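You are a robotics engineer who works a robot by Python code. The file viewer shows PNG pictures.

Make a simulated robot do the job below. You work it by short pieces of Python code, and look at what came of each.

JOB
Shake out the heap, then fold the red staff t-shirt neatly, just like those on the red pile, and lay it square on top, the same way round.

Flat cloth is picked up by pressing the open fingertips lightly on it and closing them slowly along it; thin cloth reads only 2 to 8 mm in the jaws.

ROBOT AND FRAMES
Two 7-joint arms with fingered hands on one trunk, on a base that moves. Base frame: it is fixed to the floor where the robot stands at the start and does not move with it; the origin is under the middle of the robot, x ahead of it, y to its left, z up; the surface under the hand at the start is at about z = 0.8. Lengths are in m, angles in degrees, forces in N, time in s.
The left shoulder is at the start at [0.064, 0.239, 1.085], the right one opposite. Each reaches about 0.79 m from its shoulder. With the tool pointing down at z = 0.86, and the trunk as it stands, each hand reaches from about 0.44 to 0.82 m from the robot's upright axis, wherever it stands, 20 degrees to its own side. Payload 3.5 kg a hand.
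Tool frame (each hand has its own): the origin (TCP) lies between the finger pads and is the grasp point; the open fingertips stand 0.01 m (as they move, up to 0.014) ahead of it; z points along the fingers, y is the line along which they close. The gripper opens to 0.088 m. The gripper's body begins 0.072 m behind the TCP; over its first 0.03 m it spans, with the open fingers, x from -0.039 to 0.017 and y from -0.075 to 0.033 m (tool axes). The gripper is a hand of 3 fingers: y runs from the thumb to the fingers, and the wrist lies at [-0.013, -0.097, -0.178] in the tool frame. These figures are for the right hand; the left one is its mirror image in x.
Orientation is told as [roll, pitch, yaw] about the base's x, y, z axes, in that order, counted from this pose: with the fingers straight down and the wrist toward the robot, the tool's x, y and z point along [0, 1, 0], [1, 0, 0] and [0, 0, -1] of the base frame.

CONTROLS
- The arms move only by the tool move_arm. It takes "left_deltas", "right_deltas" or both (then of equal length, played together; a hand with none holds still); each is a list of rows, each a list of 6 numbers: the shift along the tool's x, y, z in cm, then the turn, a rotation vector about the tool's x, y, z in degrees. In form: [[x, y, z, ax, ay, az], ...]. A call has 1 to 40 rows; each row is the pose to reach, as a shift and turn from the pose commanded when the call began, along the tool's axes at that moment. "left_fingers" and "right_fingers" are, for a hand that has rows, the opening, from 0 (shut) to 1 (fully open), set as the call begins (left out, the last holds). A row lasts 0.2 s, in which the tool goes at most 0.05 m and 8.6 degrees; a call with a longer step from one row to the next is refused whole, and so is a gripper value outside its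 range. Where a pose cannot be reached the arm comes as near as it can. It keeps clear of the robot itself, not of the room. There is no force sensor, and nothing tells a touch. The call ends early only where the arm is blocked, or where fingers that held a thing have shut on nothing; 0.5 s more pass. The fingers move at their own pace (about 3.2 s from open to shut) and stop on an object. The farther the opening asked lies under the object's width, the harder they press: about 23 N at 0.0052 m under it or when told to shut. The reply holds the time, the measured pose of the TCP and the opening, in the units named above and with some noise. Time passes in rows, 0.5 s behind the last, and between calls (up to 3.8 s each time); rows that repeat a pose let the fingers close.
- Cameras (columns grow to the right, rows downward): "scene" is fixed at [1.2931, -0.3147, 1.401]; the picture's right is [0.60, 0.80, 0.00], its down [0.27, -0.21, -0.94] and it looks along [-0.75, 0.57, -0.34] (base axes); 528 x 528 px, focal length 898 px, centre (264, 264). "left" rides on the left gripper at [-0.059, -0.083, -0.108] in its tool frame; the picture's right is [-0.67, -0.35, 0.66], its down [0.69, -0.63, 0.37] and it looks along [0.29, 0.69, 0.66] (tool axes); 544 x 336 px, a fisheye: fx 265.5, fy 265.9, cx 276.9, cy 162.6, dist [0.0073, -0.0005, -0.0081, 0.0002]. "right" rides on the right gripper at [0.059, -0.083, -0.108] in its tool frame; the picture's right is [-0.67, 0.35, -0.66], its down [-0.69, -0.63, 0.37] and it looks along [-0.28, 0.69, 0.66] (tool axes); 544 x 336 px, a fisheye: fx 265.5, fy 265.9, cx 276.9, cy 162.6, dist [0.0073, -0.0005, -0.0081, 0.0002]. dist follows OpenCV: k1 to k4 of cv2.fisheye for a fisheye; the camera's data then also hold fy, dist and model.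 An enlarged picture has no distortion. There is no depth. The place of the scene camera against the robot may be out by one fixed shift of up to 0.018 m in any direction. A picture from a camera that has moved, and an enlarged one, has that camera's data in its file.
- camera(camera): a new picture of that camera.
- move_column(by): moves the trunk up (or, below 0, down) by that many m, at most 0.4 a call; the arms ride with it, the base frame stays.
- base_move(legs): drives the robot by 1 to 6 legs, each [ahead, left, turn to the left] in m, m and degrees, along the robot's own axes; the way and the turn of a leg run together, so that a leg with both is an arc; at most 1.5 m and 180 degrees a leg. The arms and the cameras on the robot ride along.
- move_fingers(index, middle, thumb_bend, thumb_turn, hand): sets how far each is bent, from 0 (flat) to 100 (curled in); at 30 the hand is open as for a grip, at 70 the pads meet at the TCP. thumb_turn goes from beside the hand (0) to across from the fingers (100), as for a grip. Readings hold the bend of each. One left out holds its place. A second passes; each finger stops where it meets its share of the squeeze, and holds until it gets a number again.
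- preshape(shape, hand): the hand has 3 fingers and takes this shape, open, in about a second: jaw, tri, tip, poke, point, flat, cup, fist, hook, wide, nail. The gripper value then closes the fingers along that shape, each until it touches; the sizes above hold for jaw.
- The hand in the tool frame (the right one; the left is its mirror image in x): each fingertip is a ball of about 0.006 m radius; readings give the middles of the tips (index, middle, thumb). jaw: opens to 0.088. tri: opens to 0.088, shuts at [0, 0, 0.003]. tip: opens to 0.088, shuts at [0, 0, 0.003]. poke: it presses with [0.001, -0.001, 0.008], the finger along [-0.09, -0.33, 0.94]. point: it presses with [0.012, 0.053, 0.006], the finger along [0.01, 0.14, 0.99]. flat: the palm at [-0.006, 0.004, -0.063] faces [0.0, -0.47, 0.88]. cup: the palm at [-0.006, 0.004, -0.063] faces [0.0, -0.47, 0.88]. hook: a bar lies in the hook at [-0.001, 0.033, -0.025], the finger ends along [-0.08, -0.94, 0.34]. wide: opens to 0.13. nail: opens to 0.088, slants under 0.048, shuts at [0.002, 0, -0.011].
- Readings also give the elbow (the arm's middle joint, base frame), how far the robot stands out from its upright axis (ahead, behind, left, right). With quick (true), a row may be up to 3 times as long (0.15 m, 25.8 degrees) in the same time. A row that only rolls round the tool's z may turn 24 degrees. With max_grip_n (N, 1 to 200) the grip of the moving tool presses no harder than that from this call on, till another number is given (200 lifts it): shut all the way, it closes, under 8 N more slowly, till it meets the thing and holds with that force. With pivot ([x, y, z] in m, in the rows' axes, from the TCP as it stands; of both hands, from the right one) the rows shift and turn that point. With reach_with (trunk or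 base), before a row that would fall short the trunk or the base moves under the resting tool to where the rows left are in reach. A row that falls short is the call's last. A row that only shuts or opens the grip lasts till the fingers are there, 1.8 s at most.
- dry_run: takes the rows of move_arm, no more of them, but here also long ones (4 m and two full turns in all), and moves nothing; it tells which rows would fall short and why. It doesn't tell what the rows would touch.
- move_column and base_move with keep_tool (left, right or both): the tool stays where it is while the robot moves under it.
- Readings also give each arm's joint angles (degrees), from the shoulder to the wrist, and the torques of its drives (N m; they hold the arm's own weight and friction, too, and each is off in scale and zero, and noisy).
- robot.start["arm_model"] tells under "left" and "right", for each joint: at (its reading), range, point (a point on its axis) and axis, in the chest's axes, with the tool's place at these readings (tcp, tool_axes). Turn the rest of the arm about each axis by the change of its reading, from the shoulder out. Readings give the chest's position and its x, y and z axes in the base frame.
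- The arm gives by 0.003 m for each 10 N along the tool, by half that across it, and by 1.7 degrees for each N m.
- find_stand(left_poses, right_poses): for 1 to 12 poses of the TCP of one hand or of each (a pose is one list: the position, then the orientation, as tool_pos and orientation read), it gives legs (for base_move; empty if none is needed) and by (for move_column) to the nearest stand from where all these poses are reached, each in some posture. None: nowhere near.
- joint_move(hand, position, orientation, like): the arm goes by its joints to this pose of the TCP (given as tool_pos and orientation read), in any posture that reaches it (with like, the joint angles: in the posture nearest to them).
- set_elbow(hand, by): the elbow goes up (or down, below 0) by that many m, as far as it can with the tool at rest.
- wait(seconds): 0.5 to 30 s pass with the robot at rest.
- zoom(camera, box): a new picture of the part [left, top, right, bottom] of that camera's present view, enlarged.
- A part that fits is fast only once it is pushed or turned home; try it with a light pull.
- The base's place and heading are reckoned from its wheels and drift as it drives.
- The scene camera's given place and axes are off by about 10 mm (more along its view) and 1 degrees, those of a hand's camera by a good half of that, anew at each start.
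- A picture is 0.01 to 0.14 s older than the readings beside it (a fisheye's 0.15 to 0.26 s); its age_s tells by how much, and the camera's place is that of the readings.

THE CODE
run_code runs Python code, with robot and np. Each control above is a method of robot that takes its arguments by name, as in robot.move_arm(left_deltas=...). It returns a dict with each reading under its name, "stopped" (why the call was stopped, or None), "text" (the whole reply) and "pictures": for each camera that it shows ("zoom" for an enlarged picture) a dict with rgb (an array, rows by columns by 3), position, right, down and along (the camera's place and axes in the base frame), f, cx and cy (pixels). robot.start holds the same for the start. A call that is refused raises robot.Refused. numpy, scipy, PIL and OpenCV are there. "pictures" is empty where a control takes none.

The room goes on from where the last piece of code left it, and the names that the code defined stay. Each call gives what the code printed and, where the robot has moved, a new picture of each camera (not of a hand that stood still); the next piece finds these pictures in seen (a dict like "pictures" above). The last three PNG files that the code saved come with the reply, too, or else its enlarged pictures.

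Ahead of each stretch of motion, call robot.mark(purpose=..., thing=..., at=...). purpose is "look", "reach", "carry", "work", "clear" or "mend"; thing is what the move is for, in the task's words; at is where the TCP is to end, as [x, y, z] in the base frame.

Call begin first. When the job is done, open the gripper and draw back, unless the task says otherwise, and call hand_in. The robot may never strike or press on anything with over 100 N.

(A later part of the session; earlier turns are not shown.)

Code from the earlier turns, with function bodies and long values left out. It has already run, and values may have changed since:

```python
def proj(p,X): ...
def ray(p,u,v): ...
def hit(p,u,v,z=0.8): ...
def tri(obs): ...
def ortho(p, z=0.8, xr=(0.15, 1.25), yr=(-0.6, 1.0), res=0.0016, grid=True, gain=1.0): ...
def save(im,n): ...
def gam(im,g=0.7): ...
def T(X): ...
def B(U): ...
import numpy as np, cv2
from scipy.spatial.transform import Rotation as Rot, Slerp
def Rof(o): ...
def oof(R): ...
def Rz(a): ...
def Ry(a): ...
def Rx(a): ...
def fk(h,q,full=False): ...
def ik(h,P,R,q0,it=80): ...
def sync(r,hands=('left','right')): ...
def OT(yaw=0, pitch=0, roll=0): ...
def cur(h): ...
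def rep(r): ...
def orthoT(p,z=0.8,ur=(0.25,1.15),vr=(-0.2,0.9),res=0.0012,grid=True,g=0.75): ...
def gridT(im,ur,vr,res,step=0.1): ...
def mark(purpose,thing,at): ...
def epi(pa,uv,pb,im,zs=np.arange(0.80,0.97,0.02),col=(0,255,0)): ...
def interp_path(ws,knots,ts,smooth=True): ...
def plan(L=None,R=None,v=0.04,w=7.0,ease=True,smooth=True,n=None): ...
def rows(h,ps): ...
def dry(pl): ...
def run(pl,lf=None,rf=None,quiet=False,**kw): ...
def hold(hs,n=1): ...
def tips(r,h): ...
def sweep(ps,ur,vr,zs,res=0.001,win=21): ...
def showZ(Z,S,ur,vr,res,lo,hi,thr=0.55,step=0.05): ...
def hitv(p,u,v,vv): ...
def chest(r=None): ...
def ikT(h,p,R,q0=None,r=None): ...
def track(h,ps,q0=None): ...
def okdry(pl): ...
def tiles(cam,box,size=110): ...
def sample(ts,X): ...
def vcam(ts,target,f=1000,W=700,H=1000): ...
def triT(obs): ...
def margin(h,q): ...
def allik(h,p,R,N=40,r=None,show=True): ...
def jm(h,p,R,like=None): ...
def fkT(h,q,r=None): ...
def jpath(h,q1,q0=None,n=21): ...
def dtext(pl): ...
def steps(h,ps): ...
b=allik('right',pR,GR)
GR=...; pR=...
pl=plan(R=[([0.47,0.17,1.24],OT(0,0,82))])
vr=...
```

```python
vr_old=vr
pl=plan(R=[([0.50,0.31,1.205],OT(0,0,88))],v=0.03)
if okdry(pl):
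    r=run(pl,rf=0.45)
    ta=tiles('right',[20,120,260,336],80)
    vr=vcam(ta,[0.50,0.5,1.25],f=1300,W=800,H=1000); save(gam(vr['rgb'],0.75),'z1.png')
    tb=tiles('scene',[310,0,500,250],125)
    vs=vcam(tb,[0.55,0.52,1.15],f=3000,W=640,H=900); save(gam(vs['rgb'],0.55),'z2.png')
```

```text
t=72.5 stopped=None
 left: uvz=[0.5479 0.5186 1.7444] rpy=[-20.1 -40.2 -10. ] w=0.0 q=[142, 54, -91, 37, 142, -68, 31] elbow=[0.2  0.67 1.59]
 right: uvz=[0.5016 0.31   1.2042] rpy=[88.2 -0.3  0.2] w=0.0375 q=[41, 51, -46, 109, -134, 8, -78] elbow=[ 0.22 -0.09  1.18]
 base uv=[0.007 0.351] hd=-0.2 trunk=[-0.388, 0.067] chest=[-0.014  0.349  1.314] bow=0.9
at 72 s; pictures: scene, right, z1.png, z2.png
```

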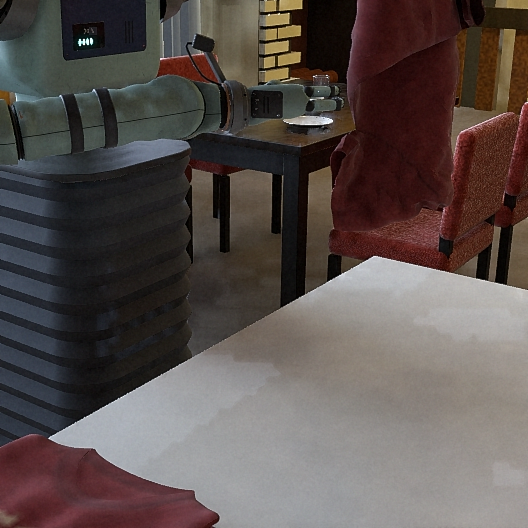

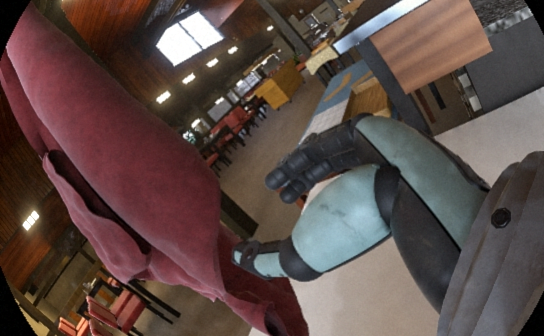

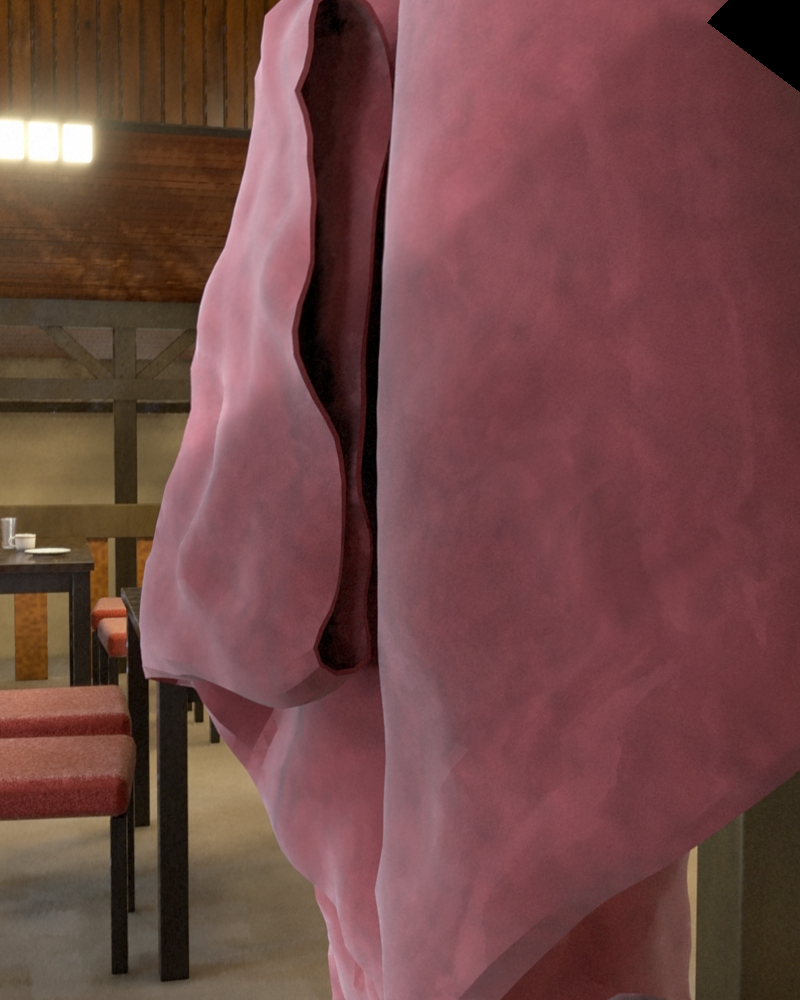

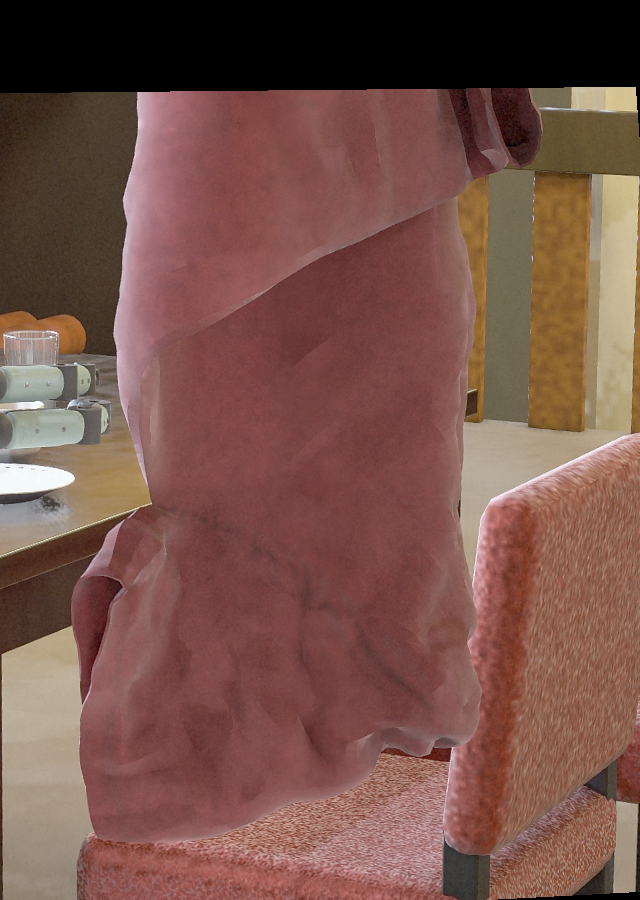

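```python
print('tip',triT([(vr_old,180,815),(vr,340,670)]))
print('kink',triT([(vr_old,160,645),(vr,296,345)]))
print('kink2',triT([(vr_old,165,525),(vr,299,92)]))
print('S',triT([(vr_old,71,810),(vr,147,679)]))
print('low',triT([(vr_old,150,834),(vr,278,708)]))
print('tube edge',triT([(vr_old,198,925),(vr,376,890)]))
print('tube right',triT([(vr_old,375,876),(vr,697,847)]))
for v_,u in ((vr_old,198),(vr,378),(vr_old,430)):
    d=T(ray(v_,u,700)); print(T(v_['position']).round(3),np.degrees(np.arctan2(d[1],d[0])).round(1))
d=T(ray(vs,116,330)); print(T(vs['position']),np.degrees(np.arctan2(d[1],d[0])))
im=gam(vs['rgb'],0.55).copy()
for q in proj(vs,tips(r,'right')): cv2.circle(im,(int(q[0]),int(q[1])),3,(0,255,0),-1); print(q)
ta=tiles('right',[0,0,130,200],70)
v5=vcam(ta,[0.54,0.52,1.55],f=900,W=600,H=800); save(gam(v5['rgb'],0.75),'z1.png')
```

```text
tip (array([0.4747, 0.4548, 1.2187]), array([0.0003, 0.0003]))
kink (array([0.4736, 0.4927, 1.2856]), array([0.0001, 0.0001]))
kink2 (array([0.4727, 0.481 , 1.3386]), array([0.0003, 0.0003]))
S (array([0.4482, 0.6045, 1.1902]), array([0.0005, 0.0005]))
low (array([0.4644, 0.4657, 1.2094]), array([0.0001, 0.0001]))
tube edge (array([0.4737, 0.4205, 1.186 ]), array([0., 0.]))
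tube right (array([0.5824, 0.5041, 1.1636]), array([0.0054, 0.0054]))
[0.387 0.071 1.312] 76.2
[0.418 0.204 1.266] 75.5
[0.387 0.071 1.312] 62.3
[ 1.12019377 -0.71854688  1.401     ] 118.64653757272795
[ 52.3146667  383.69801582]
[ 50.45842139 419.39981857]
[-58.62604971 389.30565475]
at 72 s; pictures: z1.png
```

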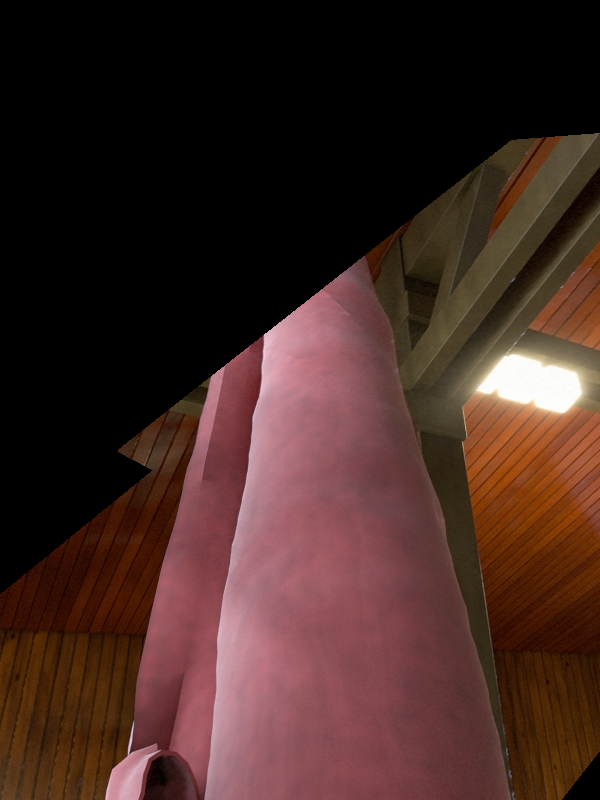

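```python
vr_old2=vr
GR=OT(-45,0,88); zt=GR[:,2]
goal=np.array([0.472,0.484,1.235])
pl=plan(R=[([0.45,0.37,1.225],OT(-25,0,88)),(goal-0.07*zt,GR)],v=0.025)
print(track('right',pl['right'])[-1])
if okdry(pl):
    r=run(pl)
    ta=tiles('right',[130,100,330,320],75)
    vr=vcam(ta,[0.475,0.47,1.24],f=1000,W=900,H=800); im=gam(vr['rgb'],0.75).copy()
    for q in proj(vr,tips(r,'right')): cv2.circle(im,(int(q[0]),int(q[1])),3,(0,255,0),-1)
    q=proj(vr,B([0.4747,0.4548,1.2187])); cv2.circle(im,(int(q[0]),int(q[1])),3,(255,255,0),-1)
    save(im,'z1.png')
```

```text
(array([ -64.        ,  -21.        ,  -69.52034263,  129.03356197,
       -162.        ,   31.14562693, -170.        ]), np.float64(0.26132906748108103))
DRY 9 right hand would fall short: row 4, 5, 6, 7, 8, 9 (row 4: joint 5 at its end (1 is at the shoulder); short by 0.019 m and 6.0 degrees; another posture of the arm reaches the last pose; with reach_with the robot looks for a place from which the rows are in reach)
right fingertips at the last pose, as now bent (base frame): [[0.284, 0.541, 1.241], [0.283, 0.54, 1.228], [0.238, 0.563, 1.236]]
at 72 s; pictures: scene
```

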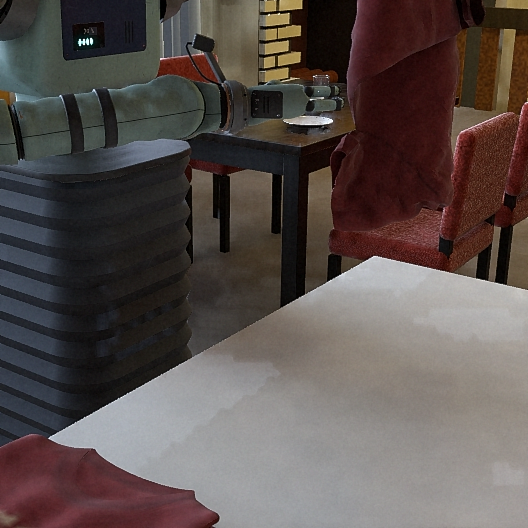

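```python
pg=goal-0.07*zt
b=allik('right',pg,GR,N=60)
for k,(m,q) in b.items():
    P,dev,sink=jpath('right',q); print(k,round(dev,3),round(sink,3),P[::4].round(2).tolist())
```

```text
(-1,) 24 [132, 4, -121, 120, 75, -120, -73]
    (1,) 24 [34, 1, -56, 120, 104, 100, -72]
(-1,) 0.166 0.0 [[0.5, 0.31, 1.21], [0.42, 0.42, 1.33], [0.38, 0.49, 1.38], [0.37, 0.55, 1.33], [0.38, 0.53, 1.25], [0.42, 0.43, 1.24]]
(1,) 0.196 0.018 [[0.5, 0.31, 1.21], [0.42, 0.39, 1.19], [0.31, 0.43, 1.27], [0.3, 0.38, 1.37], [0.39, 0.35, 1.36], [0.42, 0.43, 1.24]]
at 72 s; pictures: none, as the robot has not moved
```

```python
p,R=cur('left')
pl=plan(L=[([0.548,0.53,1.72],Rz(40)@R)],w=3.5)
print(track('left',pl['left'])[-1])
mark('work','turn the sleeve of the red staff t-shirt to the right hand',[0.548,0.53,1.72])
if okdry(pl):
    r=run(pl)
    ta=tiles('right',[20,100,270,336],85)
    vr=vcam(ta,[0.53,0.44,1.22],f=1100,W=900,H=900); save(gam(vr['rgb'],0.75),'z1.png')
    tb=tiles('scene',[300,0,500,260],130)
    vs=vcam(tb,[0.55,0.52,1.15],f=3000,W=700,H=900); save(gam(vs['rgb'],0.55),'z2.png')
```

```text
(array([ 157.76445871,   48.09070635, -120.98612733,   56.7270648 ,
        113.99452259,  -72.34522857,   84.47772156]), np.float64(0.00020355926534949533))
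t=76.3 stopped=None
 left: uvz=[0.5461 0.5286 1.7234] rpy=[-19.9 -40.2  29.8] w=0.0 q=[156, 49, -114, 56, 111, -76, 85] elbow=[0.16 0.64 1.62]
 right: uvz=[0.5018 0.3098 1.2045] rpy=[88.2 -0.3  0.2] w=0.0375 q=[41, 51, -46, 109, -134, 9, -78] elbow=[ 0.22 -0.09  1.18]
 base uv=[0.007 0.351] hd=-0.2 trunk=[-0.388, 0.067] chest=[-0.014  0.349  1.313] bow=0.9
at 77 s; pictures: scene, left, z1.png, z2.png
```

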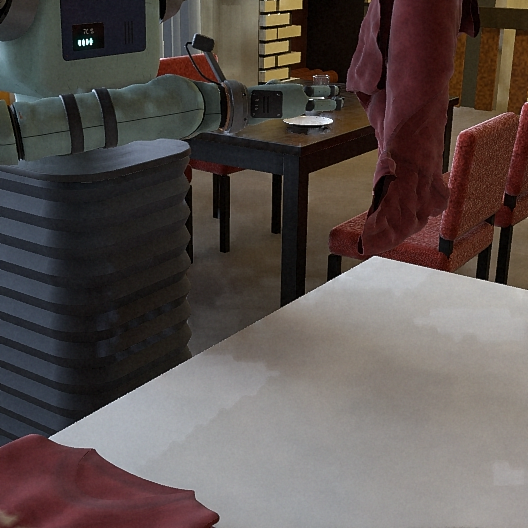

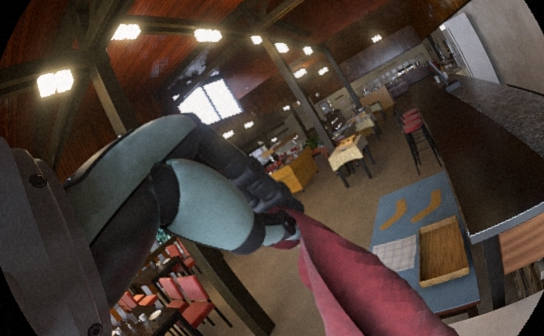

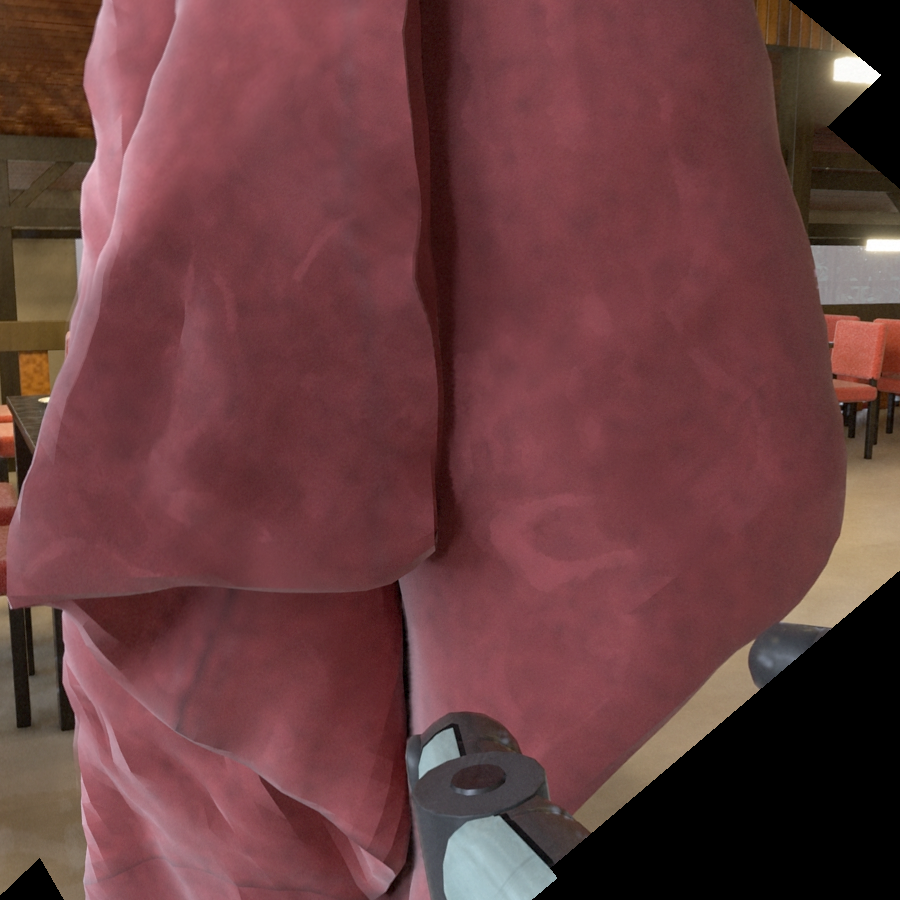

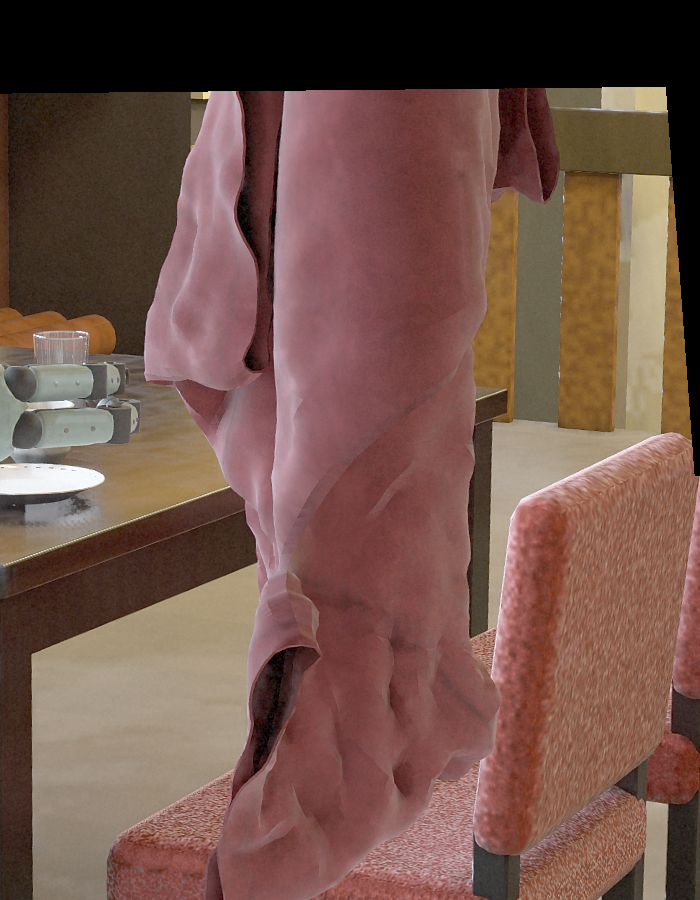

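```python
def fixs(p):
    # scene camera: correct by the offset seen on the fingertips
    Rc=Rot.from_rotvec(np.radians(0.5)*np.array([0,0,1.])).as_matrix()@Rot.from_rotvec(np.radians(-0.08)*p['right']).as_matrix()
    q=dict(p)
    for k in ('right','down','along'): q[k]=Rc@p[k]
    return q
ta=tiles('right',[20,100,270,336],85)
vr=vcam(ta,[0.53,0.44,1.22],f=1100,W=900,H=900); save(gam(vr['rgb'],0.75),'z1.png')
tb=[fixs(p) for p in tiles('scene',[290,10,430,150],140)]
vs=vcam(tb,[0.53,0.44,1.22],f=5000,W=800,H=800); im=gam(vs['rgb'],0.55).copy()
for q in proj(vs,tips(r,'right')): cv2.circle(im,(int(q[0]),int(q[1])),3,(0,255,0),-1)
save(im,'z2.png')
```

```text
at 77 s; pictures: z1.png, z2.png
```

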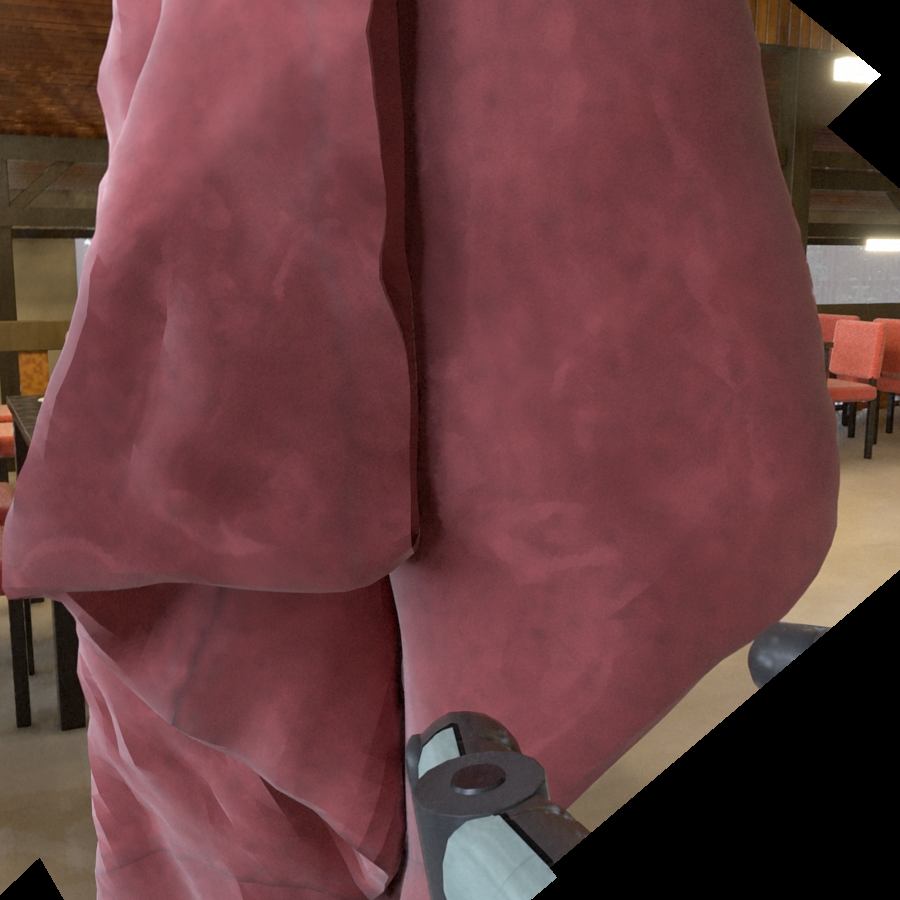

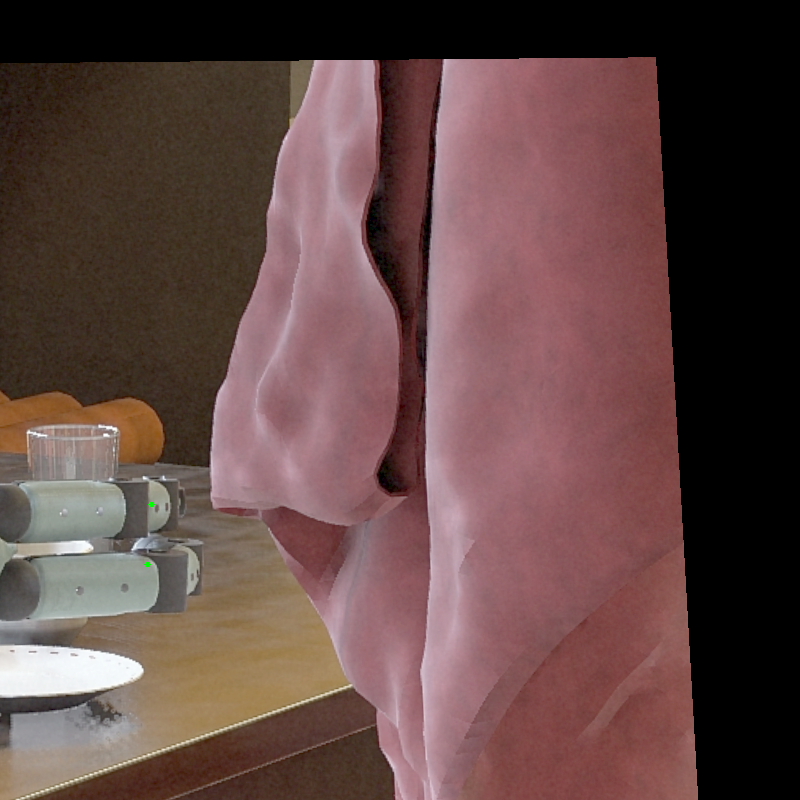

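```python
print('tip',triT([(vr,414,553),(vs,392,494)]),'S',triT([(vr,8,597),(vs,213,506)]),'low',triT([(vr,330,592),(vs,348,525)]))
r=robot.wait(seconds=3.0)
ta=tiles('right',[20,100,270,336],85)
vr=vcam(ta,[0.53,0.44,1.22],f=1100,W=900,H=900); save(gam(vr['rgb'],0.75),'z1.png')
tb=[fixs(p) for p in tiles('scene',[290,10,430,150],140)]
vs=vcam(tb,[0.53,0.44,1.22],f=5000,W=800,H=800); im=gam(vs['rgb'],0.55).copy()
save(im,'z2.png')
```

```text
tip (array([0.5237, 0.4476, 1.1933]), array([0.0002, 0.0002])) S (array([0.4324, 0.5142, 1.1745]), array([0.0005, 0.0005])) low (array([0.5051, 0.4582, 1.1824]), array([0.0002, 0.0002]))
at 80 s; pictures: scene, z1.png, z2.png
```

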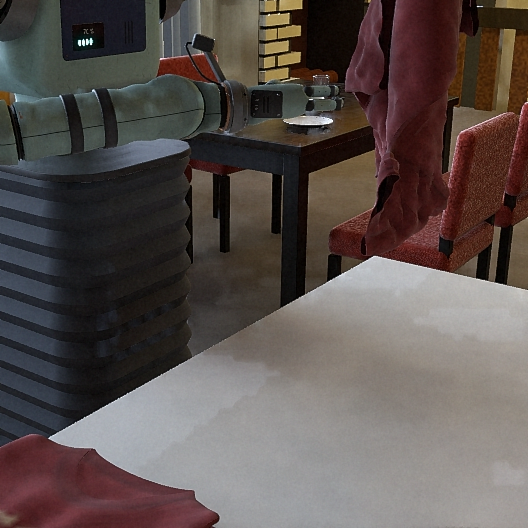

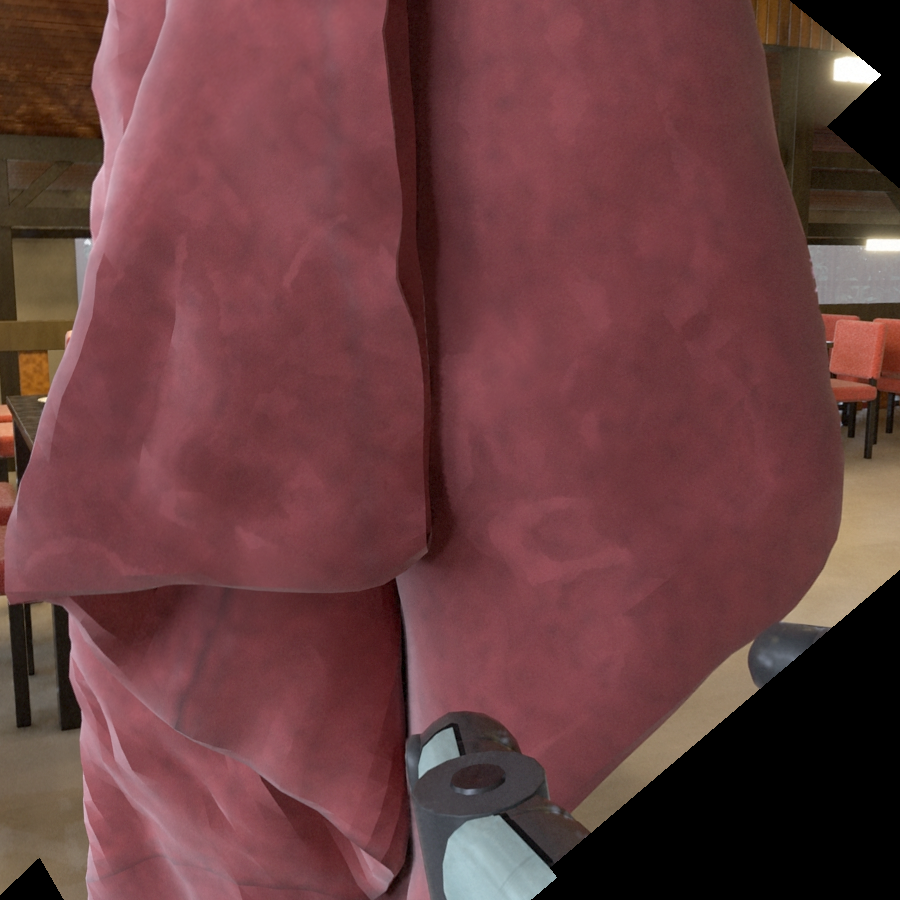

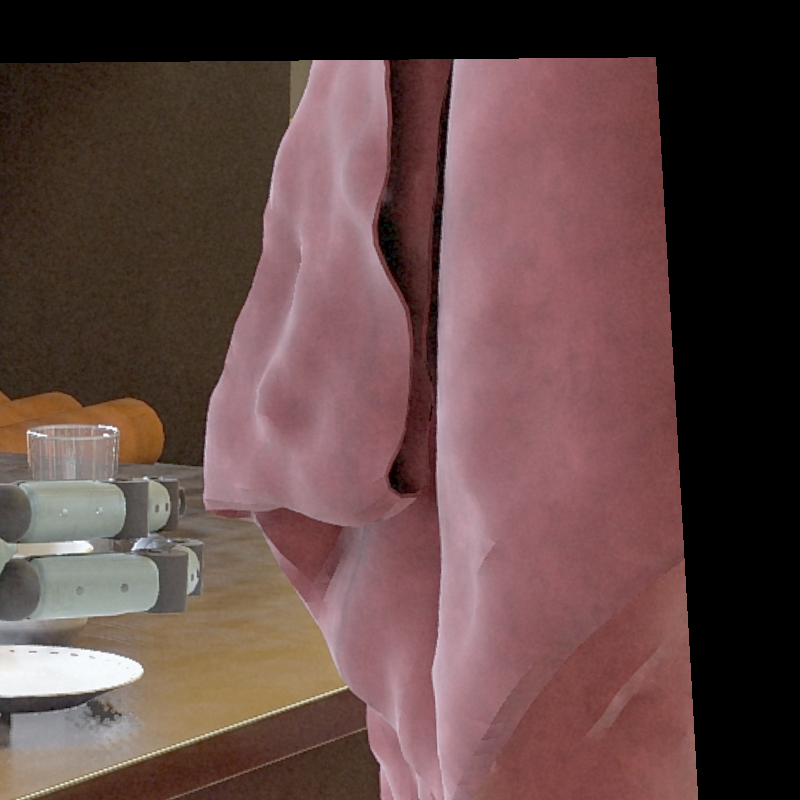

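```python
print('tip',triT([(vr,427,553),(vs,402,495)]),'S',triT([(vr,10,602),(vs,207,510)]),'low',triT([(vr,335,593),(vs,352,526)]))
print('chest corner',triT([(vr,390,890),(vs,400,725)]),triT([(vr,180,728),(vs,322,615)]),triT([(vr,222,590),(vs,342,530)]))
im=gam(vs['rgb'],0.55).copy()
def epid(pa,uv,pb,im,ds,col):
    for d in ds:
        X=pa['position']+d*ray(pa,*uv); q=proj(pb,X)
        cv2.circle(im,(int(q[0]),int(q[1])),2,col,-1); cv2.putText(im,f'{d:.2f}'[1:],(int(q[0])+3,int(q[1])),0,0.33,col,1)
for uv,c in [((390,890),(0,255,0)),((180,728),(255,255,0)),((222,590),(0,255,255))]:
    epid(vr,uv,vs,im,np.arange(0.26,0.42,0.02),c)
save(im,'z2.png')
for az,tilt in [(55,0),(55,20),(55,40),(40,20),(30,30)]:
    y=np.array([np.cos(np.radians(az)),np.sin(np.radians(az)),0]); z=np.array([0,0,1.]); x=np.cross(y,z)
    Ru=np.array([x,y,z]).T; Ru=Rot.from_rotvec(-np.radians(tilt)*y).as_matrix()@Ru
    print(az,tilt,Ru[:,2].round(2)); allik('right',np.array([0.495,0.467,1.205]),Ru,N=30)
    pl=plan(R=[([0.495,0.467,1.13],Ru)]); print('   straight',track('right',pl['right'])[-1][0].round(),okdry(pl))
```

```text
tip (array([0.527 , 0.447 , 1.1932]), array([0.0003, 0.0003])) S (array([0.4326, 0.5104, 1.174 ]), array([0.0006, 0.0006])) low (array([0.5063, 0.458 , 1.1821]), array([0., 0.]))
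chest corner (array([0.5188, 0.4459, 1.1192]), array([0.0136, 0.0136])) (array([0.4746, 0.4952, 1.1434]), array([0.0061, 0.0061])) (array([0.4856, 0.4923, 1.1752]), array([0.0008, 0.0008]))
55 0 [0. 0. 1.]
    (-1,) 22 [63, -1, -89, 44, -74, -96, 23]
    (1,) 22 [61, -1, -83, 44, 42, 93, 147]
DRY 17 right hand would fall short: row 15, 16, 17 (row 15: the arm is stretched; short by 0.004 m and 2.0 degrees; the last pose is in reach with the trunk moved by -0.1 m; with reach_with the robot looks for a place from which the rows are in reach)
right fingertips at the last pose, as now bent (base frame): [[0.33, 0.626, 1.133], [0.316, 0.629, 1.132], [0.311, 0.578, 1.132]]
   straight [  53.  -17.  -66.   11. -102. -103.   43.] False
55 20 [-0.28  0.2   0.94]
    (-1,) 21 [64, -2, -85, 29, -94, -98, 28]
    (1,) 21 [66, -2, -89, 29, 31, 100, 147]
DRY 15 right hand would fall short: row 13, 14, 15 (row 13: the arm is stretched; short by 0.01 m and 5.0 degrees; the last pose is in reach with the trunk moved by -0.15 m; with reach_with the robot looks for a place from which the rows are in reach)
right fingertips at the last pose, as now bent (base frame): [[0.328, 0.626, 1.135], [0.316, 0.63, 1.129], [0.31, 0.578, 1.132]]
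   straight [  57.  -11.  -76.   11. -105. -106.   37.] False
55 40 [-0.53  0.37  0.77]
DRY 13 right hand would fall short: row 11, 12, 13 (row 11: the arm is stretched; short by 0.011 m and 5.0 degrees; the last pose is in reach with the trunk moved by -0.15 m; with reach_with the robot looks for a place from which the rows are in reach)
right fingertips at the last pose, as now bent (base frame): [[0.326, 0.627, 1.136], [0.317, 0.629, 1.126], [0.309, 0.578, 1.132]]
   straight [  62.   -6.  -82.   11. -111. -106.   30.] False
40 20 [-0.22  0.26  0.94]
    (-1,) 26 [64, 3, -87, 44, -84, -90, 2]
    (1,) 26 [66, 3, -94, 44, 48, 94, 126]
DRY 14 right hand would fall short: row 13, 14 (row 13: the arm is stretched; short by 0.008 m and 4.0 degrees; the last pose is in reach with the trunk moved by -0.1 m; with reach_with the robot looks for a place from which the rows are in reach)
right fingertips at the last pose, as now bent (base frame): [[0.334, 0.623, 1.135], [0.323, 0.629, 1.129], [0.304, 0.581, 1.132]]
   straight [  55.  -13.  -67.   11. -109. -101.   22.] False
30 30 [-0.25  0.43  0.87]
    (-1,) 31 [67, 8, -94, 53, -77, -86, -17]
    (1,) 31 [66, 8, -91, 53, 51, 85, 113]
   straight [  55.  -12.  -63.   11. -116.  -96.    8.] True
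at 80 s; pictures: scene, z2.png
```

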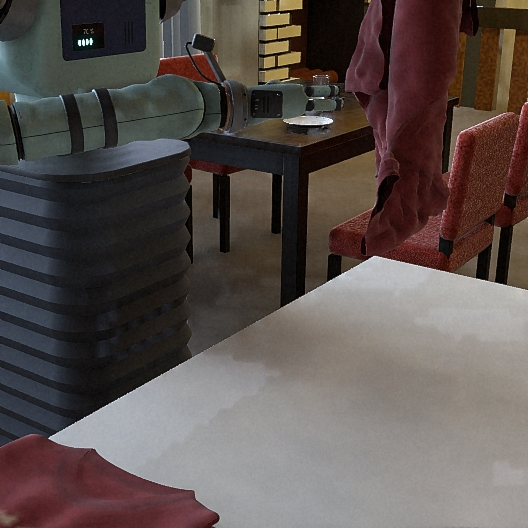

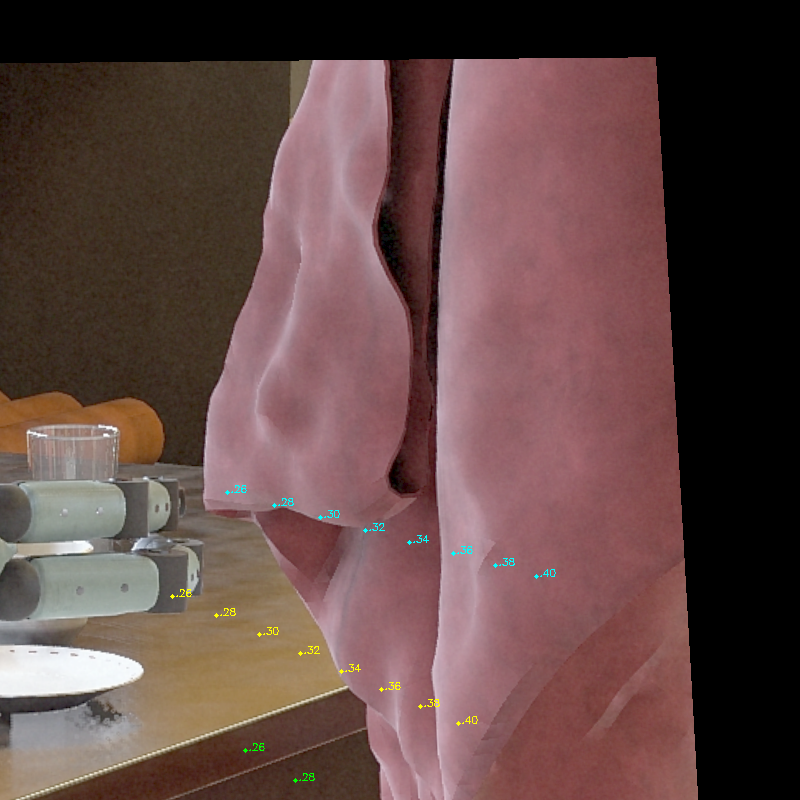

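```python
def Rup(az,tilt,lean=0):
    y=np.array([np.cos(np.radians(az)),np.sin(np.radians(az)),0]); z=np.array([0,0,1.]); x=np.cross(y,z)
    Ru=np.array([x,y,z]).T; Ru=Rot.from_rotvec(-np.radians(tilt)*y).as_matrix()@Ru
    return Rot.from_rotvec(np.radians(lean)*Ru[:,0]).as_matrix()@Ru
GU=Rup(50,5,-10); print(GU.round(2))
goal=np.array([0.494,0.467,1.205])
pre=goal-0.05*GU[:,2]
mid=Slerp([0,1],Rot.from_matrix([cur('right')[1],GU]))(0.7).as_matrix()
pl=plan(R=[([0.475,0.40,1.155],mid),(pre,GU)],v=0.03,w=7)
tr=track('right',pl['right']); print(pre,tr[-1])
mark('reach','the sleeve of the red staff t-shirt',goal)
if okdry(pl):
    r=run(pl,rf=0.35)
    ta=tiles('right',[170,110,340,300],85)
    vr=vcam(ta,goal-[0,0,0.02],f=1300,W=900,H=800); im=gam(vr['rgb'],0.75).copy()
    save(im,'z1.png')
    tb=[fixs(p) for p in tiles('scene',[290,30,430,170],140)]
    vs=vcam(tb,[0.50,0.46,1.17],f=5000,W=800,H=800); im=gam(vs['rgb'],0.55).copy()
    for q in proj(vs,tips(r,'right')): cv2.circle(im,(int(q[0]),int(q[1])),3,(0,255,0),-1)
    save(im,'z2.png')
```

```text
[[ 0.76  0.64  0.05]
 [-0.64  0.74  0.19]
 [ 0.09 -0.17  0.98]]
[0.4917066  0.45759031 1.15594699] (array([  46.87278057,    2.51330398,  -67.06621489,   51.40672603,
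       -112.11912713,  -72.31919835,   10.73412329]), np.float64(0.0003145132937923734))
t=84.8 stopped=None
 left: uvz=[0.5459 0.5304 1.7233] rpy=[-20.  -40.1  29.8] w=0.0 q=[156, 49, -114, 56, 111, -76, 86] elbow=[0.16 0.64 1.62]
 right: uvz=[0.4936 0.4572 1.1551] rpy=[174.7   9.7  49.1] w=0.0294 q=[46, 3, -66, 51, -113, -73, 12] elbow=[0.25 0.15 1.11]
 base uv=[0.007 0.351] hd=-0.2 trunk=[-0.388, 0.067] chest=[-0.014  0.35   1.314] bow=0.9
at 85 s; pictures: scene, right, z1.png, z2.png
```

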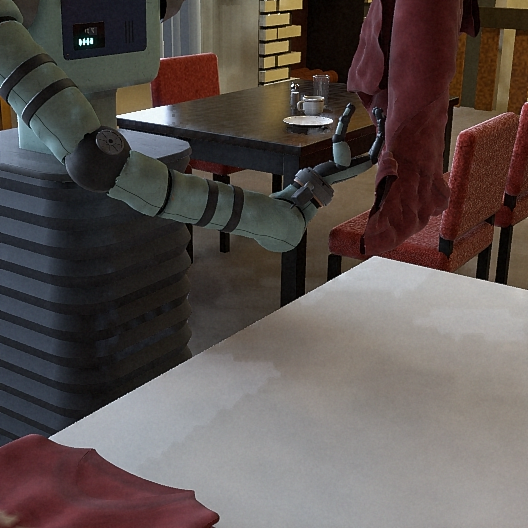

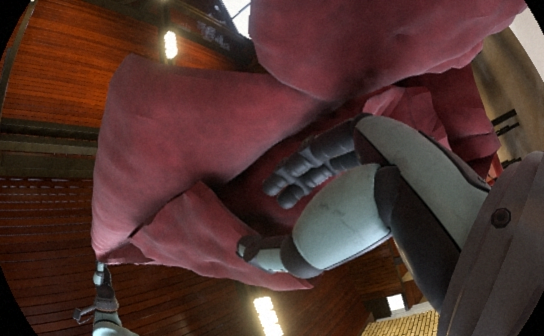

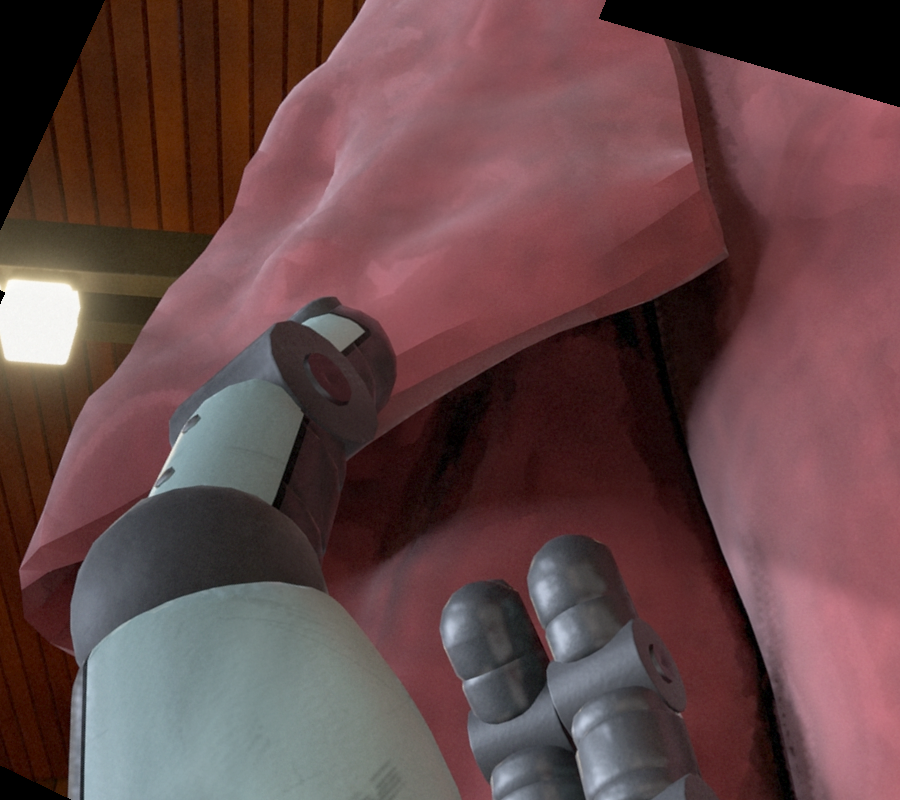

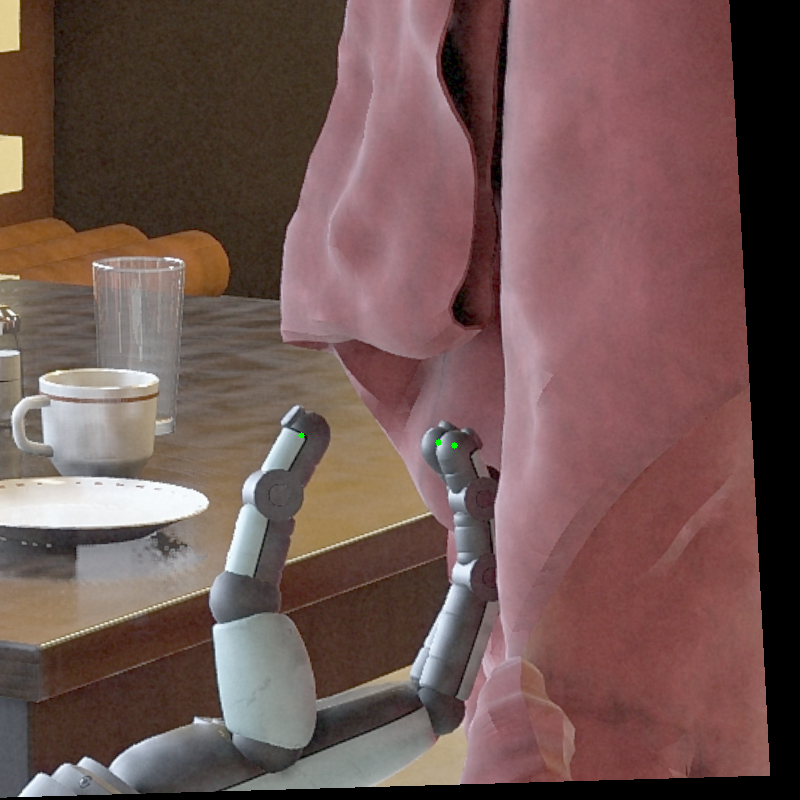

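```python
print('tip',triT([(vr,722,255),(vs,476,327)]),'S',triT([(vr,22,575),(vs,282,337)]))
for uv in [(640,303),(560,330),(480,372),(380,430)]:
    print(uv,[T(hit(vr,*uv,z)).round(3).tolist() for z in (1.18,1.185)])
print(T(tips(r,'right')).round(4))
```

```text
tip (array([0.5284, 0.447 , 1.1946]), array([0.0013, 0.0013])) S (array([0.4362, 0.5049, 1.1767]), array([0.0022, 0.0022]))
(640, 303) [[0.514, 0.442, 1.18], [0.515, 0.447, 1.185]]
(560, 330) [[0.505, 0.447, 1.18], [0.506, 0.452, 1.185]]
(480, 372) [[0.497, 0.456, 1.18], [0.497, 0.461, 1.185]]
(380, 430) [[0.485, 0.468, 1.18], [0.485, 0.474, 1.185]]
[[0.5114 0.4702 1.1569]
 [0.5013 0.4805 1.1551]
 [0.4797 0.4416 1.1615]]
at 85 s; pictures: none, as the robot has not moved
```

```python
pl=plan(R=[([0.493,0.463,1.207],GU)],v=0.018)
r=run(pl,quiet=True)
r=run(hold(['right'],1),rf=0.0); print(r['right_fingertips'],r['right_bend'])
ta=tiles('right',[170,110,340,300],85)
vr=vcam(ta,goal-[0,0,0.0],f=1300,W=900,H=800); save(gam(vr['rgb'],0.75),'z1.png')
tb=[fixs(p) for p in tiles('scene',[290,30,430,170],140)]
vs=vcam(tb,[0.50,0.46,1.19],f=5000,W=800,H=800); save(gam(vs['rgb'],0.55),'z2.png')
```

```text
t=88.4 stopped=None
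 left: uvz=[0.5459 0.5304 1.7233] rpy=[-20.  -40.1  29.8] w=0.0 q=[156, 49, -114, 56, 111, -76, 86] elbow=[0.16 0.64 1.62]
 right: uvz=[0.4951 0.4622 1.2066] rpy=[174.7   9.8  49.1] w=0.0 q=[48, 7, -64, 64, -111, -62, 2] elbow=[0.26 0.13 1.12]
 base uv=[0.007 0.351] hd=-0.2 trunk=[-0.388, 0.067] chest=[-0.014  0.35   1.314] bow=0.9
[[0.0066, 0.0012, 0.0024], [-0.0095, -0.0004, 0.0043], [-0.0017, -0.006, 0.0033]] [70.0, 71.0, 70.0, 100.0]
at 88 s; pictures: scene, right, z1.png, z2.png
```

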